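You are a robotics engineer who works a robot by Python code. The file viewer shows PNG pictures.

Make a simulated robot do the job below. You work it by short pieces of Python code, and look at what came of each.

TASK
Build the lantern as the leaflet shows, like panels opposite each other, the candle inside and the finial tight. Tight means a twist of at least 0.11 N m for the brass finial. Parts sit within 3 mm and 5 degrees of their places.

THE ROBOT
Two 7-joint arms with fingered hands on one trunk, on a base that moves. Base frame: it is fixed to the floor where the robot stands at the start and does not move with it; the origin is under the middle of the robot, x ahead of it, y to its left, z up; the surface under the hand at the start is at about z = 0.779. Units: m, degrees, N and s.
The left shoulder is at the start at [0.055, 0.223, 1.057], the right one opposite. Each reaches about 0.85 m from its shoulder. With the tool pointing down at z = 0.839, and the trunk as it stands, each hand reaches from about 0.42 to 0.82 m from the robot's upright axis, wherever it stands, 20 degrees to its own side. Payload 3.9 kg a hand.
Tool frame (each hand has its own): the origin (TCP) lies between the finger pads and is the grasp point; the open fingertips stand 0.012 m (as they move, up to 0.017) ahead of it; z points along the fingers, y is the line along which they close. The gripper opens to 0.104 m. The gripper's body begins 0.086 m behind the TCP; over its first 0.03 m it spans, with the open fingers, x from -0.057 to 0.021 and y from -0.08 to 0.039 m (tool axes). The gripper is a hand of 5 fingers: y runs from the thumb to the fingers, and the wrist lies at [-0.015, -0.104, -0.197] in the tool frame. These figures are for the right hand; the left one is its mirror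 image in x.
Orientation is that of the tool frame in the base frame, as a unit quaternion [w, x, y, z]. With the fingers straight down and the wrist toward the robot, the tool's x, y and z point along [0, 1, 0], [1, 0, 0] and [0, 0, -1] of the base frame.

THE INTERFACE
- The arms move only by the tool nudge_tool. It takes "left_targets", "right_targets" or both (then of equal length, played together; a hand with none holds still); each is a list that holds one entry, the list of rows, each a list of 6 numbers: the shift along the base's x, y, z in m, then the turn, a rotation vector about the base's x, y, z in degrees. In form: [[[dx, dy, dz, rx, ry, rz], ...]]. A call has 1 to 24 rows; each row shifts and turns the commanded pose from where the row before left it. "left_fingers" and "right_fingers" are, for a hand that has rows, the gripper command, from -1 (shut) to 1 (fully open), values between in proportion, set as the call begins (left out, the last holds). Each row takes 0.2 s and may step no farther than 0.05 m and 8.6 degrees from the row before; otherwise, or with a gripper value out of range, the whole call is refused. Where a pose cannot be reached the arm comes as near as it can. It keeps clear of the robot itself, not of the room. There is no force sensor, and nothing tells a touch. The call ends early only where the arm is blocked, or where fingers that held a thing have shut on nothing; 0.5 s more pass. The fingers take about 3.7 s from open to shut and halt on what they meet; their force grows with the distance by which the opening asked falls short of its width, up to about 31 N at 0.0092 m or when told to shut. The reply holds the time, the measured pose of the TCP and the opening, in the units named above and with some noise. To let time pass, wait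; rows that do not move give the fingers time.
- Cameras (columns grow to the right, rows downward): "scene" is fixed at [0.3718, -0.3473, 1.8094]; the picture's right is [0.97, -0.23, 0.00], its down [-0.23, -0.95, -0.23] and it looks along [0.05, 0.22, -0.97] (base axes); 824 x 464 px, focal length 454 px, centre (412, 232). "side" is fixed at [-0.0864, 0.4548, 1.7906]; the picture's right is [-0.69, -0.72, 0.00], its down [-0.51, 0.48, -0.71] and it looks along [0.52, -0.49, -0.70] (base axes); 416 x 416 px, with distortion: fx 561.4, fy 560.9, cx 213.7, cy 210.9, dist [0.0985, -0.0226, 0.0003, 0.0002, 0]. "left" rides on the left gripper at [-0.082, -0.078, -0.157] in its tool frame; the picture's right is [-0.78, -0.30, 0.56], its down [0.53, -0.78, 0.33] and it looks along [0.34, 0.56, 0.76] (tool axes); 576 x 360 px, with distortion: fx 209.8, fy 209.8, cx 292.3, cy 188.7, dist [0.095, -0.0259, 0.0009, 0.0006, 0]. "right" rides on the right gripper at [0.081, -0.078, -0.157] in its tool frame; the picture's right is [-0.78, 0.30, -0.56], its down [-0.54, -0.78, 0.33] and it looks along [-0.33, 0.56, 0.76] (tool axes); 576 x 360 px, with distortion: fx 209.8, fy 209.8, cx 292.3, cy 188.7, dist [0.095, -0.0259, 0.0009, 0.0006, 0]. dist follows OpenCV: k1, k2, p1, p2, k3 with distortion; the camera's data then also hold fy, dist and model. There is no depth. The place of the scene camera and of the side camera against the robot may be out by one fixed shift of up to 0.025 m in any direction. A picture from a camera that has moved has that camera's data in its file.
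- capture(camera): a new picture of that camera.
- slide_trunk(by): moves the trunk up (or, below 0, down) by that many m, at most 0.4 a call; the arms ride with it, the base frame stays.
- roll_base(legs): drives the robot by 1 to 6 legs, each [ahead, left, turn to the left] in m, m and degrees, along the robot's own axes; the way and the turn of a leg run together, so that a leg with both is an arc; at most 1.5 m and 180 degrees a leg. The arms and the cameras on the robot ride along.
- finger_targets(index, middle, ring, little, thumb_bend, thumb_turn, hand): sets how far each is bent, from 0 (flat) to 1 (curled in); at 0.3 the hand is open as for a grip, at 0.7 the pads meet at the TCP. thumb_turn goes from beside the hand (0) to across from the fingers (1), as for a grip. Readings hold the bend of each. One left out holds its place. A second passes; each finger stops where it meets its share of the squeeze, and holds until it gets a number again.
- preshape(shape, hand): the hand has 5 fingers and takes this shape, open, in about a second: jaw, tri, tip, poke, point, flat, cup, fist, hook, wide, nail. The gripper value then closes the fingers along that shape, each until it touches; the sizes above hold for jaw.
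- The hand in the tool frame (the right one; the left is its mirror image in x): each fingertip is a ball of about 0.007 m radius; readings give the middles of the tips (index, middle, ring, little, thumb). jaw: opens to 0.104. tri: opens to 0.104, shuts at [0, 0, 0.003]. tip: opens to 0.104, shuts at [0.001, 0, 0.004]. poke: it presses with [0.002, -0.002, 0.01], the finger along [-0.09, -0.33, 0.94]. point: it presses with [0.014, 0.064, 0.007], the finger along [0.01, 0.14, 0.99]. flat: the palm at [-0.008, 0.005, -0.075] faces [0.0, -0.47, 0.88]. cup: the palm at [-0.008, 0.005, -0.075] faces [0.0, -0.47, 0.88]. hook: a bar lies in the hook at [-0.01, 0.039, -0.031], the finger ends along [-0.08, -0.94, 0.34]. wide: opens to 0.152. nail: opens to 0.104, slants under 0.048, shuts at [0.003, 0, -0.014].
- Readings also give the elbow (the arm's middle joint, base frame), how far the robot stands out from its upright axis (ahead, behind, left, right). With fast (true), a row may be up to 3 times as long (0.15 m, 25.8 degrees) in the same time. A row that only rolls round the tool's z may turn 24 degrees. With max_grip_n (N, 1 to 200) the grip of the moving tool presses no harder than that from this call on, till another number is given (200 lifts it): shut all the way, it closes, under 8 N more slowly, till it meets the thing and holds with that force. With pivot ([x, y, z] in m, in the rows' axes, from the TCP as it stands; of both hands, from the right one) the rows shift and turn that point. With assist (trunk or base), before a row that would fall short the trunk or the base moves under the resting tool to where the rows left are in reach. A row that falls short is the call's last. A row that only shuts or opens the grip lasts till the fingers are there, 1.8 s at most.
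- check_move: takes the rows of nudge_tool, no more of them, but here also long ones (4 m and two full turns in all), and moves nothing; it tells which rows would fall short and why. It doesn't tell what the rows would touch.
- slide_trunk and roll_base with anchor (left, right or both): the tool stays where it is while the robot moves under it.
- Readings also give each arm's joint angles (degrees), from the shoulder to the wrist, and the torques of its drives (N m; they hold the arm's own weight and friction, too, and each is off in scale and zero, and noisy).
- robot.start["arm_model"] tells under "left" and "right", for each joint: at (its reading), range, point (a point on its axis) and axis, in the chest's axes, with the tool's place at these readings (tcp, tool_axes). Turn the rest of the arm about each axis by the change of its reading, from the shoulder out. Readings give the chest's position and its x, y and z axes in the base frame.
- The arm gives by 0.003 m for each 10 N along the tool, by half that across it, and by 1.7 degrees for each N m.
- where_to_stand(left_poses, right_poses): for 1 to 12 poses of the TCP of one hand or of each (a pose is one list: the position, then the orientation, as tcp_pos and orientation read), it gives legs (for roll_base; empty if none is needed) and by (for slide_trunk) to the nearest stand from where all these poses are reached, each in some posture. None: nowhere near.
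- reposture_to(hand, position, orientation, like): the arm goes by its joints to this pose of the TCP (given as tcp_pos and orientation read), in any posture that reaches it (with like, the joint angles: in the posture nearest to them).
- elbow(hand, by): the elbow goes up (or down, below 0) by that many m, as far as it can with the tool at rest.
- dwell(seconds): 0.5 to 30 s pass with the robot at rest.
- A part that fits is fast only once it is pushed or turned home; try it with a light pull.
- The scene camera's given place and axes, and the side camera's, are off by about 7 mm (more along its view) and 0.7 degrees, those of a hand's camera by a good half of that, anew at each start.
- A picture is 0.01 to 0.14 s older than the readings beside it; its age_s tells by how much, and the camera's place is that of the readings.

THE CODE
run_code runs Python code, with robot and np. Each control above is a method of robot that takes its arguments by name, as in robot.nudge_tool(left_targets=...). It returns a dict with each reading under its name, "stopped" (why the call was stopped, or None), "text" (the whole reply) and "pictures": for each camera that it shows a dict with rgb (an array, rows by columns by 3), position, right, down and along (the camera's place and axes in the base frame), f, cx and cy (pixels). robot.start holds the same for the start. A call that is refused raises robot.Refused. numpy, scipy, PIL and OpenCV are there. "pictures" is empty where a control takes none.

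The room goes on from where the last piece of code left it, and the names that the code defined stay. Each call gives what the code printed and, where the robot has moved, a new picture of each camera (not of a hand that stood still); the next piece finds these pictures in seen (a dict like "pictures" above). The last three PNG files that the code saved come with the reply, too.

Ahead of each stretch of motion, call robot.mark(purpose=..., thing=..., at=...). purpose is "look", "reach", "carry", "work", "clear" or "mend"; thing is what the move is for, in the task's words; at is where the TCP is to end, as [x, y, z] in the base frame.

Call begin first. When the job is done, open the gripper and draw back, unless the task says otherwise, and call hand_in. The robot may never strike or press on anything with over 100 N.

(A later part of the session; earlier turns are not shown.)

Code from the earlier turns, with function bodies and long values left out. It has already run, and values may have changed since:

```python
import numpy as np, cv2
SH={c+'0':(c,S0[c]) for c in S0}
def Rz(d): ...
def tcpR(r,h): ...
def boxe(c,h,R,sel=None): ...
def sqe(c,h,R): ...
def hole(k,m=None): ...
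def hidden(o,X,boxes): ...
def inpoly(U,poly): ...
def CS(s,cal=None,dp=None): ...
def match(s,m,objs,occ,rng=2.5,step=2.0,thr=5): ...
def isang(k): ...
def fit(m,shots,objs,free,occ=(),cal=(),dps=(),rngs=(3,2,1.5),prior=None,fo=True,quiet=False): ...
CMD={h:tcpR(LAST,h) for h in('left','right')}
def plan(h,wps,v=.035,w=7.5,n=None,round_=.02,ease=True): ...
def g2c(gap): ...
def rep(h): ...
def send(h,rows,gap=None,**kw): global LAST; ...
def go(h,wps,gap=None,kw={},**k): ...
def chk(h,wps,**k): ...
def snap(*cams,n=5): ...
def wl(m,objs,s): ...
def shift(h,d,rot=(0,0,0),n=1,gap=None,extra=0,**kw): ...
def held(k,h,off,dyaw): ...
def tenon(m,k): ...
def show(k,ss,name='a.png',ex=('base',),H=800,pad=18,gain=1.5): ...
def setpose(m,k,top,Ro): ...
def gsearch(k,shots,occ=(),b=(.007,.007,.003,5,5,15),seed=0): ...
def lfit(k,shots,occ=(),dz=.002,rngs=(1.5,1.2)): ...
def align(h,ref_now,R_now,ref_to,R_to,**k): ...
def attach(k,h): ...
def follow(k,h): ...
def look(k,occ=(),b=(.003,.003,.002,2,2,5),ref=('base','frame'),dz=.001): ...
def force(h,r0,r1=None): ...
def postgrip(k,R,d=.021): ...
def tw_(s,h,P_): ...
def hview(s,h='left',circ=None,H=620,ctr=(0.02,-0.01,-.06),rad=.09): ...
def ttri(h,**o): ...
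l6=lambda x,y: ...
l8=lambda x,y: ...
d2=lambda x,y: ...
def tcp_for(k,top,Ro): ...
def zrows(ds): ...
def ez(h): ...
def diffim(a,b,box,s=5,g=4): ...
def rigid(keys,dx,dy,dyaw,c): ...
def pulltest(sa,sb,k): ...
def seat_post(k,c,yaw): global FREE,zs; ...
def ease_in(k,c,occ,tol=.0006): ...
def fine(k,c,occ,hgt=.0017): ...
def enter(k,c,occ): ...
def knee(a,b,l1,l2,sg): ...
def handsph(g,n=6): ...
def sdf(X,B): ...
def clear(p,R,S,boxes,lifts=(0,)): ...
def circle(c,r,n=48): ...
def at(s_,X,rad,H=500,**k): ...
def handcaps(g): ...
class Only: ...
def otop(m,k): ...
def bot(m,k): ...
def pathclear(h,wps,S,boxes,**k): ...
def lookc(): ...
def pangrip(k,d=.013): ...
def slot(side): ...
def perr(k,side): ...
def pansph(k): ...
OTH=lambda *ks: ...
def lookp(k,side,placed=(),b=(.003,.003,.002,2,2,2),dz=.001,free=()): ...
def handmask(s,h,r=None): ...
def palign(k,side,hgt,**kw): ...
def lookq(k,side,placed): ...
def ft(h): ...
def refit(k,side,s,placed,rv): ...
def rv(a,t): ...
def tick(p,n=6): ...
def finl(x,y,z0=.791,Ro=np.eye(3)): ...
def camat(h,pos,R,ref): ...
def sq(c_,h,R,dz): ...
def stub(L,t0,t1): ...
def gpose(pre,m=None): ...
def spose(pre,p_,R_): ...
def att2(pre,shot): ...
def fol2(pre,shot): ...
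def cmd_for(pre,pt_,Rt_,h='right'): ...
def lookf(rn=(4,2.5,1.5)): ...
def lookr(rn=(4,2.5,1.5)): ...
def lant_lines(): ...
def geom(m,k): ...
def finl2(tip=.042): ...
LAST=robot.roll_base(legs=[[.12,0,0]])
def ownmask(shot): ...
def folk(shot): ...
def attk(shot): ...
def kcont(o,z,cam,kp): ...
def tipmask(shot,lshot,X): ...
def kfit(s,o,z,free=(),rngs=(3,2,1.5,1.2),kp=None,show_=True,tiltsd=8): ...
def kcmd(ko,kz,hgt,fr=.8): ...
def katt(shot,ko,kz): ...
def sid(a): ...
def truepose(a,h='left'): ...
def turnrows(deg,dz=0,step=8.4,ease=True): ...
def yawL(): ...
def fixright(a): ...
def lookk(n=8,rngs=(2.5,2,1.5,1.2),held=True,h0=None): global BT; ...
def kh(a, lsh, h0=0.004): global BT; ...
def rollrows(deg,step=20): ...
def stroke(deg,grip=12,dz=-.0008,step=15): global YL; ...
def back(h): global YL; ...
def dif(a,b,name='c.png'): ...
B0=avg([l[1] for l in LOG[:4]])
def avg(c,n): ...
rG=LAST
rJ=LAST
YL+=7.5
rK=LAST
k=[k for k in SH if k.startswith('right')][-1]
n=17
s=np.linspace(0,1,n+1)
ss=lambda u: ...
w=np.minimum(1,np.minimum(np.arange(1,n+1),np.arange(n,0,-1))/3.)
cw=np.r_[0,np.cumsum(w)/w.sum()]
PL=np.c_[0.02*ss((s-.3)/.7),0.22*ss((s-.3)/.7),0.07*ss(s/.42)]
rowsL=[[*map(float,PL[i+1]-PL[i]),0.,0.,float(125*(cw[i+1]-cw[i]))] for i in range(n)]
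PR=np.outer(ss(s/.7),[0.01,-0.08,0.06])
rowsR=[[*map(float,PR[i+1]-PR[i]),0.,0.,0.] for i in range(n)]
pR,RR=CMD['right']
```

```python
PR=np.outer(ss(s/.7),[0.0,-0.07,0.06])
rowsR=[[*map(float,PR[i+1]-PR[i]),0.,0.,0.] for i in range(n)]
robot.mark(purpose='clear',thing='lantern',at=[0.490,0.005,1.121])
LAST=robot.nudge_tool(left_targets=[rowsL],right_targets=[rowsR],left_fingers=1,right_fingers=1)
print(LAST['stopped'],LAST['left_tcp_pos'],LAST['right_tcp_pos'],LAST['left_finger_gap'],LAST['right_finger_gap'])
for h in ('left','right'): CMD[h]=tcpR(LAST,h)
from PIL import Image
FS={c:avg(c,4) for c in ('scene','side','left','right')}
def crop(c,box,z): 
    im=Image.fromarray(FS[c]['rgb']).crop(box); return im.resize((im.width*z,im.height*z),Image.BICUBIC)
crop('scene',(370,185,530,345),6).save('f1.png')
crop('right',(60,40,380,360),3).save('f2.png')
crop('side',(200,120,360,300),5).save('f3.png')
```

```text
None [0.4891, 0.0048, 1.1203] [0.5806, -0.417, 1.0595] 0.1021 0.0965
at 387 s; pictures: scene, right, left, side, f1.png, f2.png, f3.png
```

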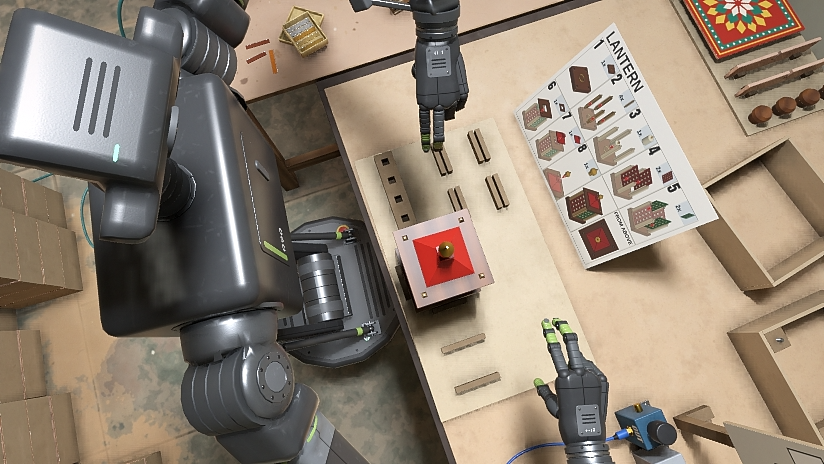

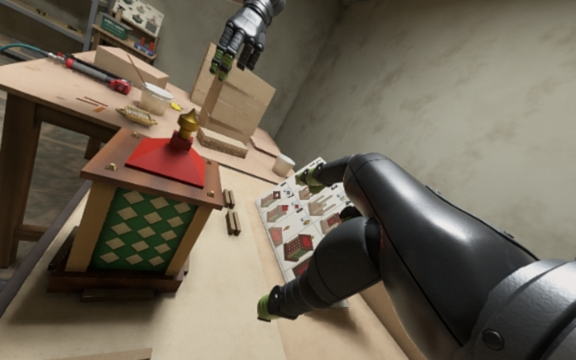

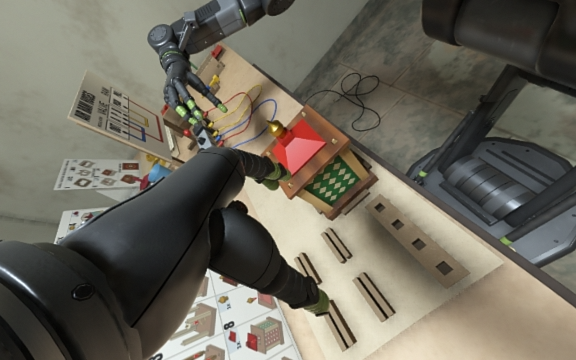

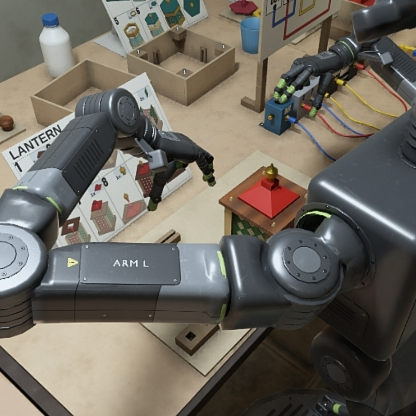

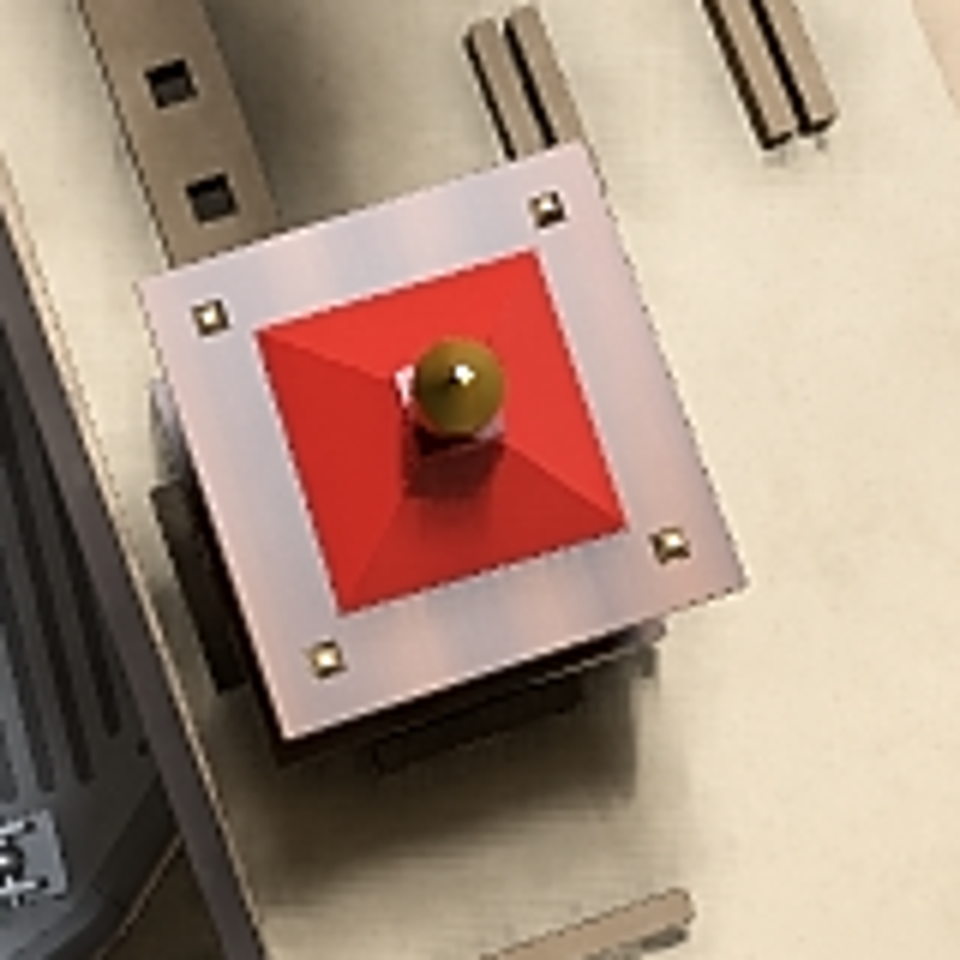

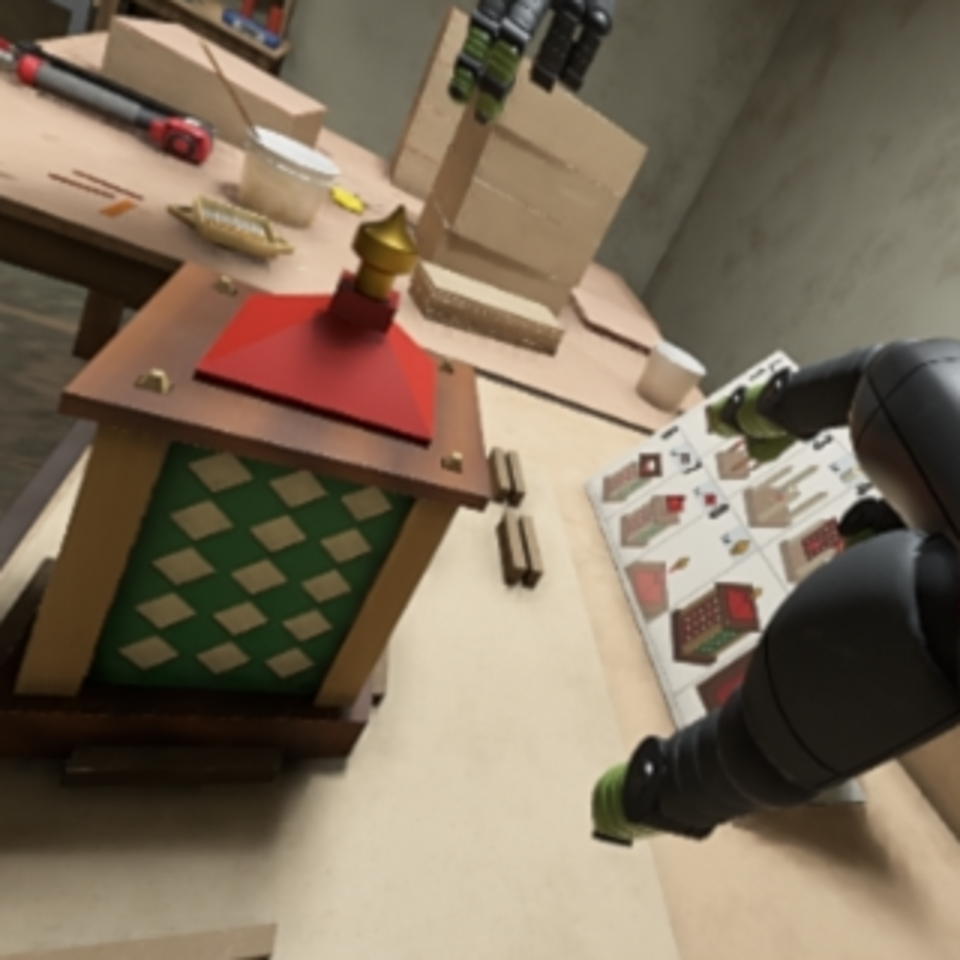

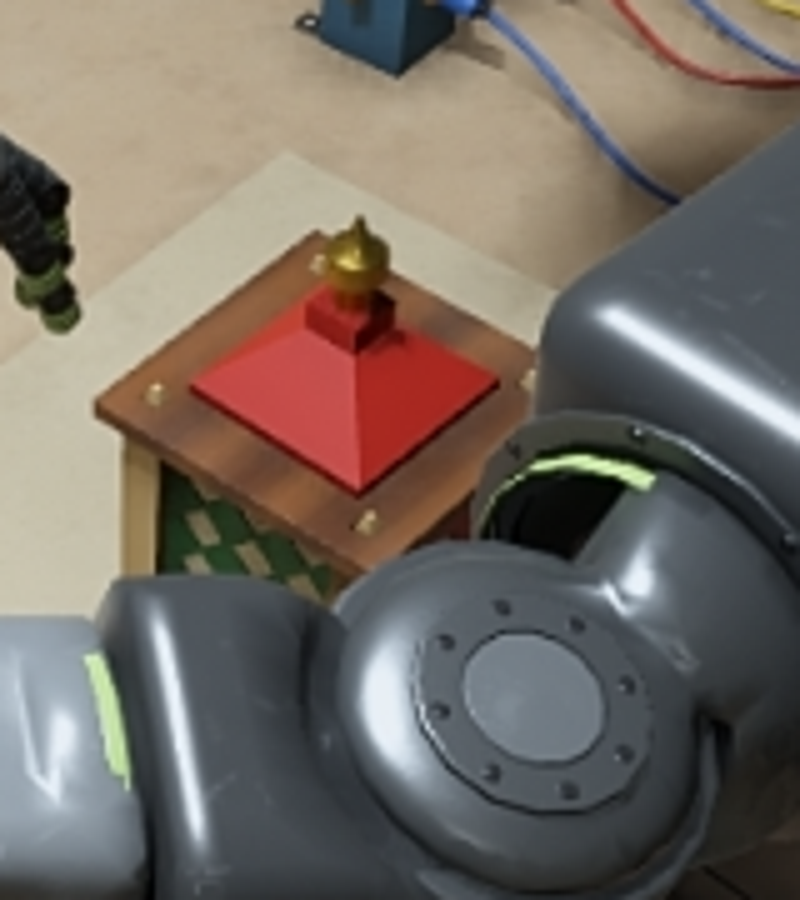

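Request:
hand_in()

```text
Handed in.
```

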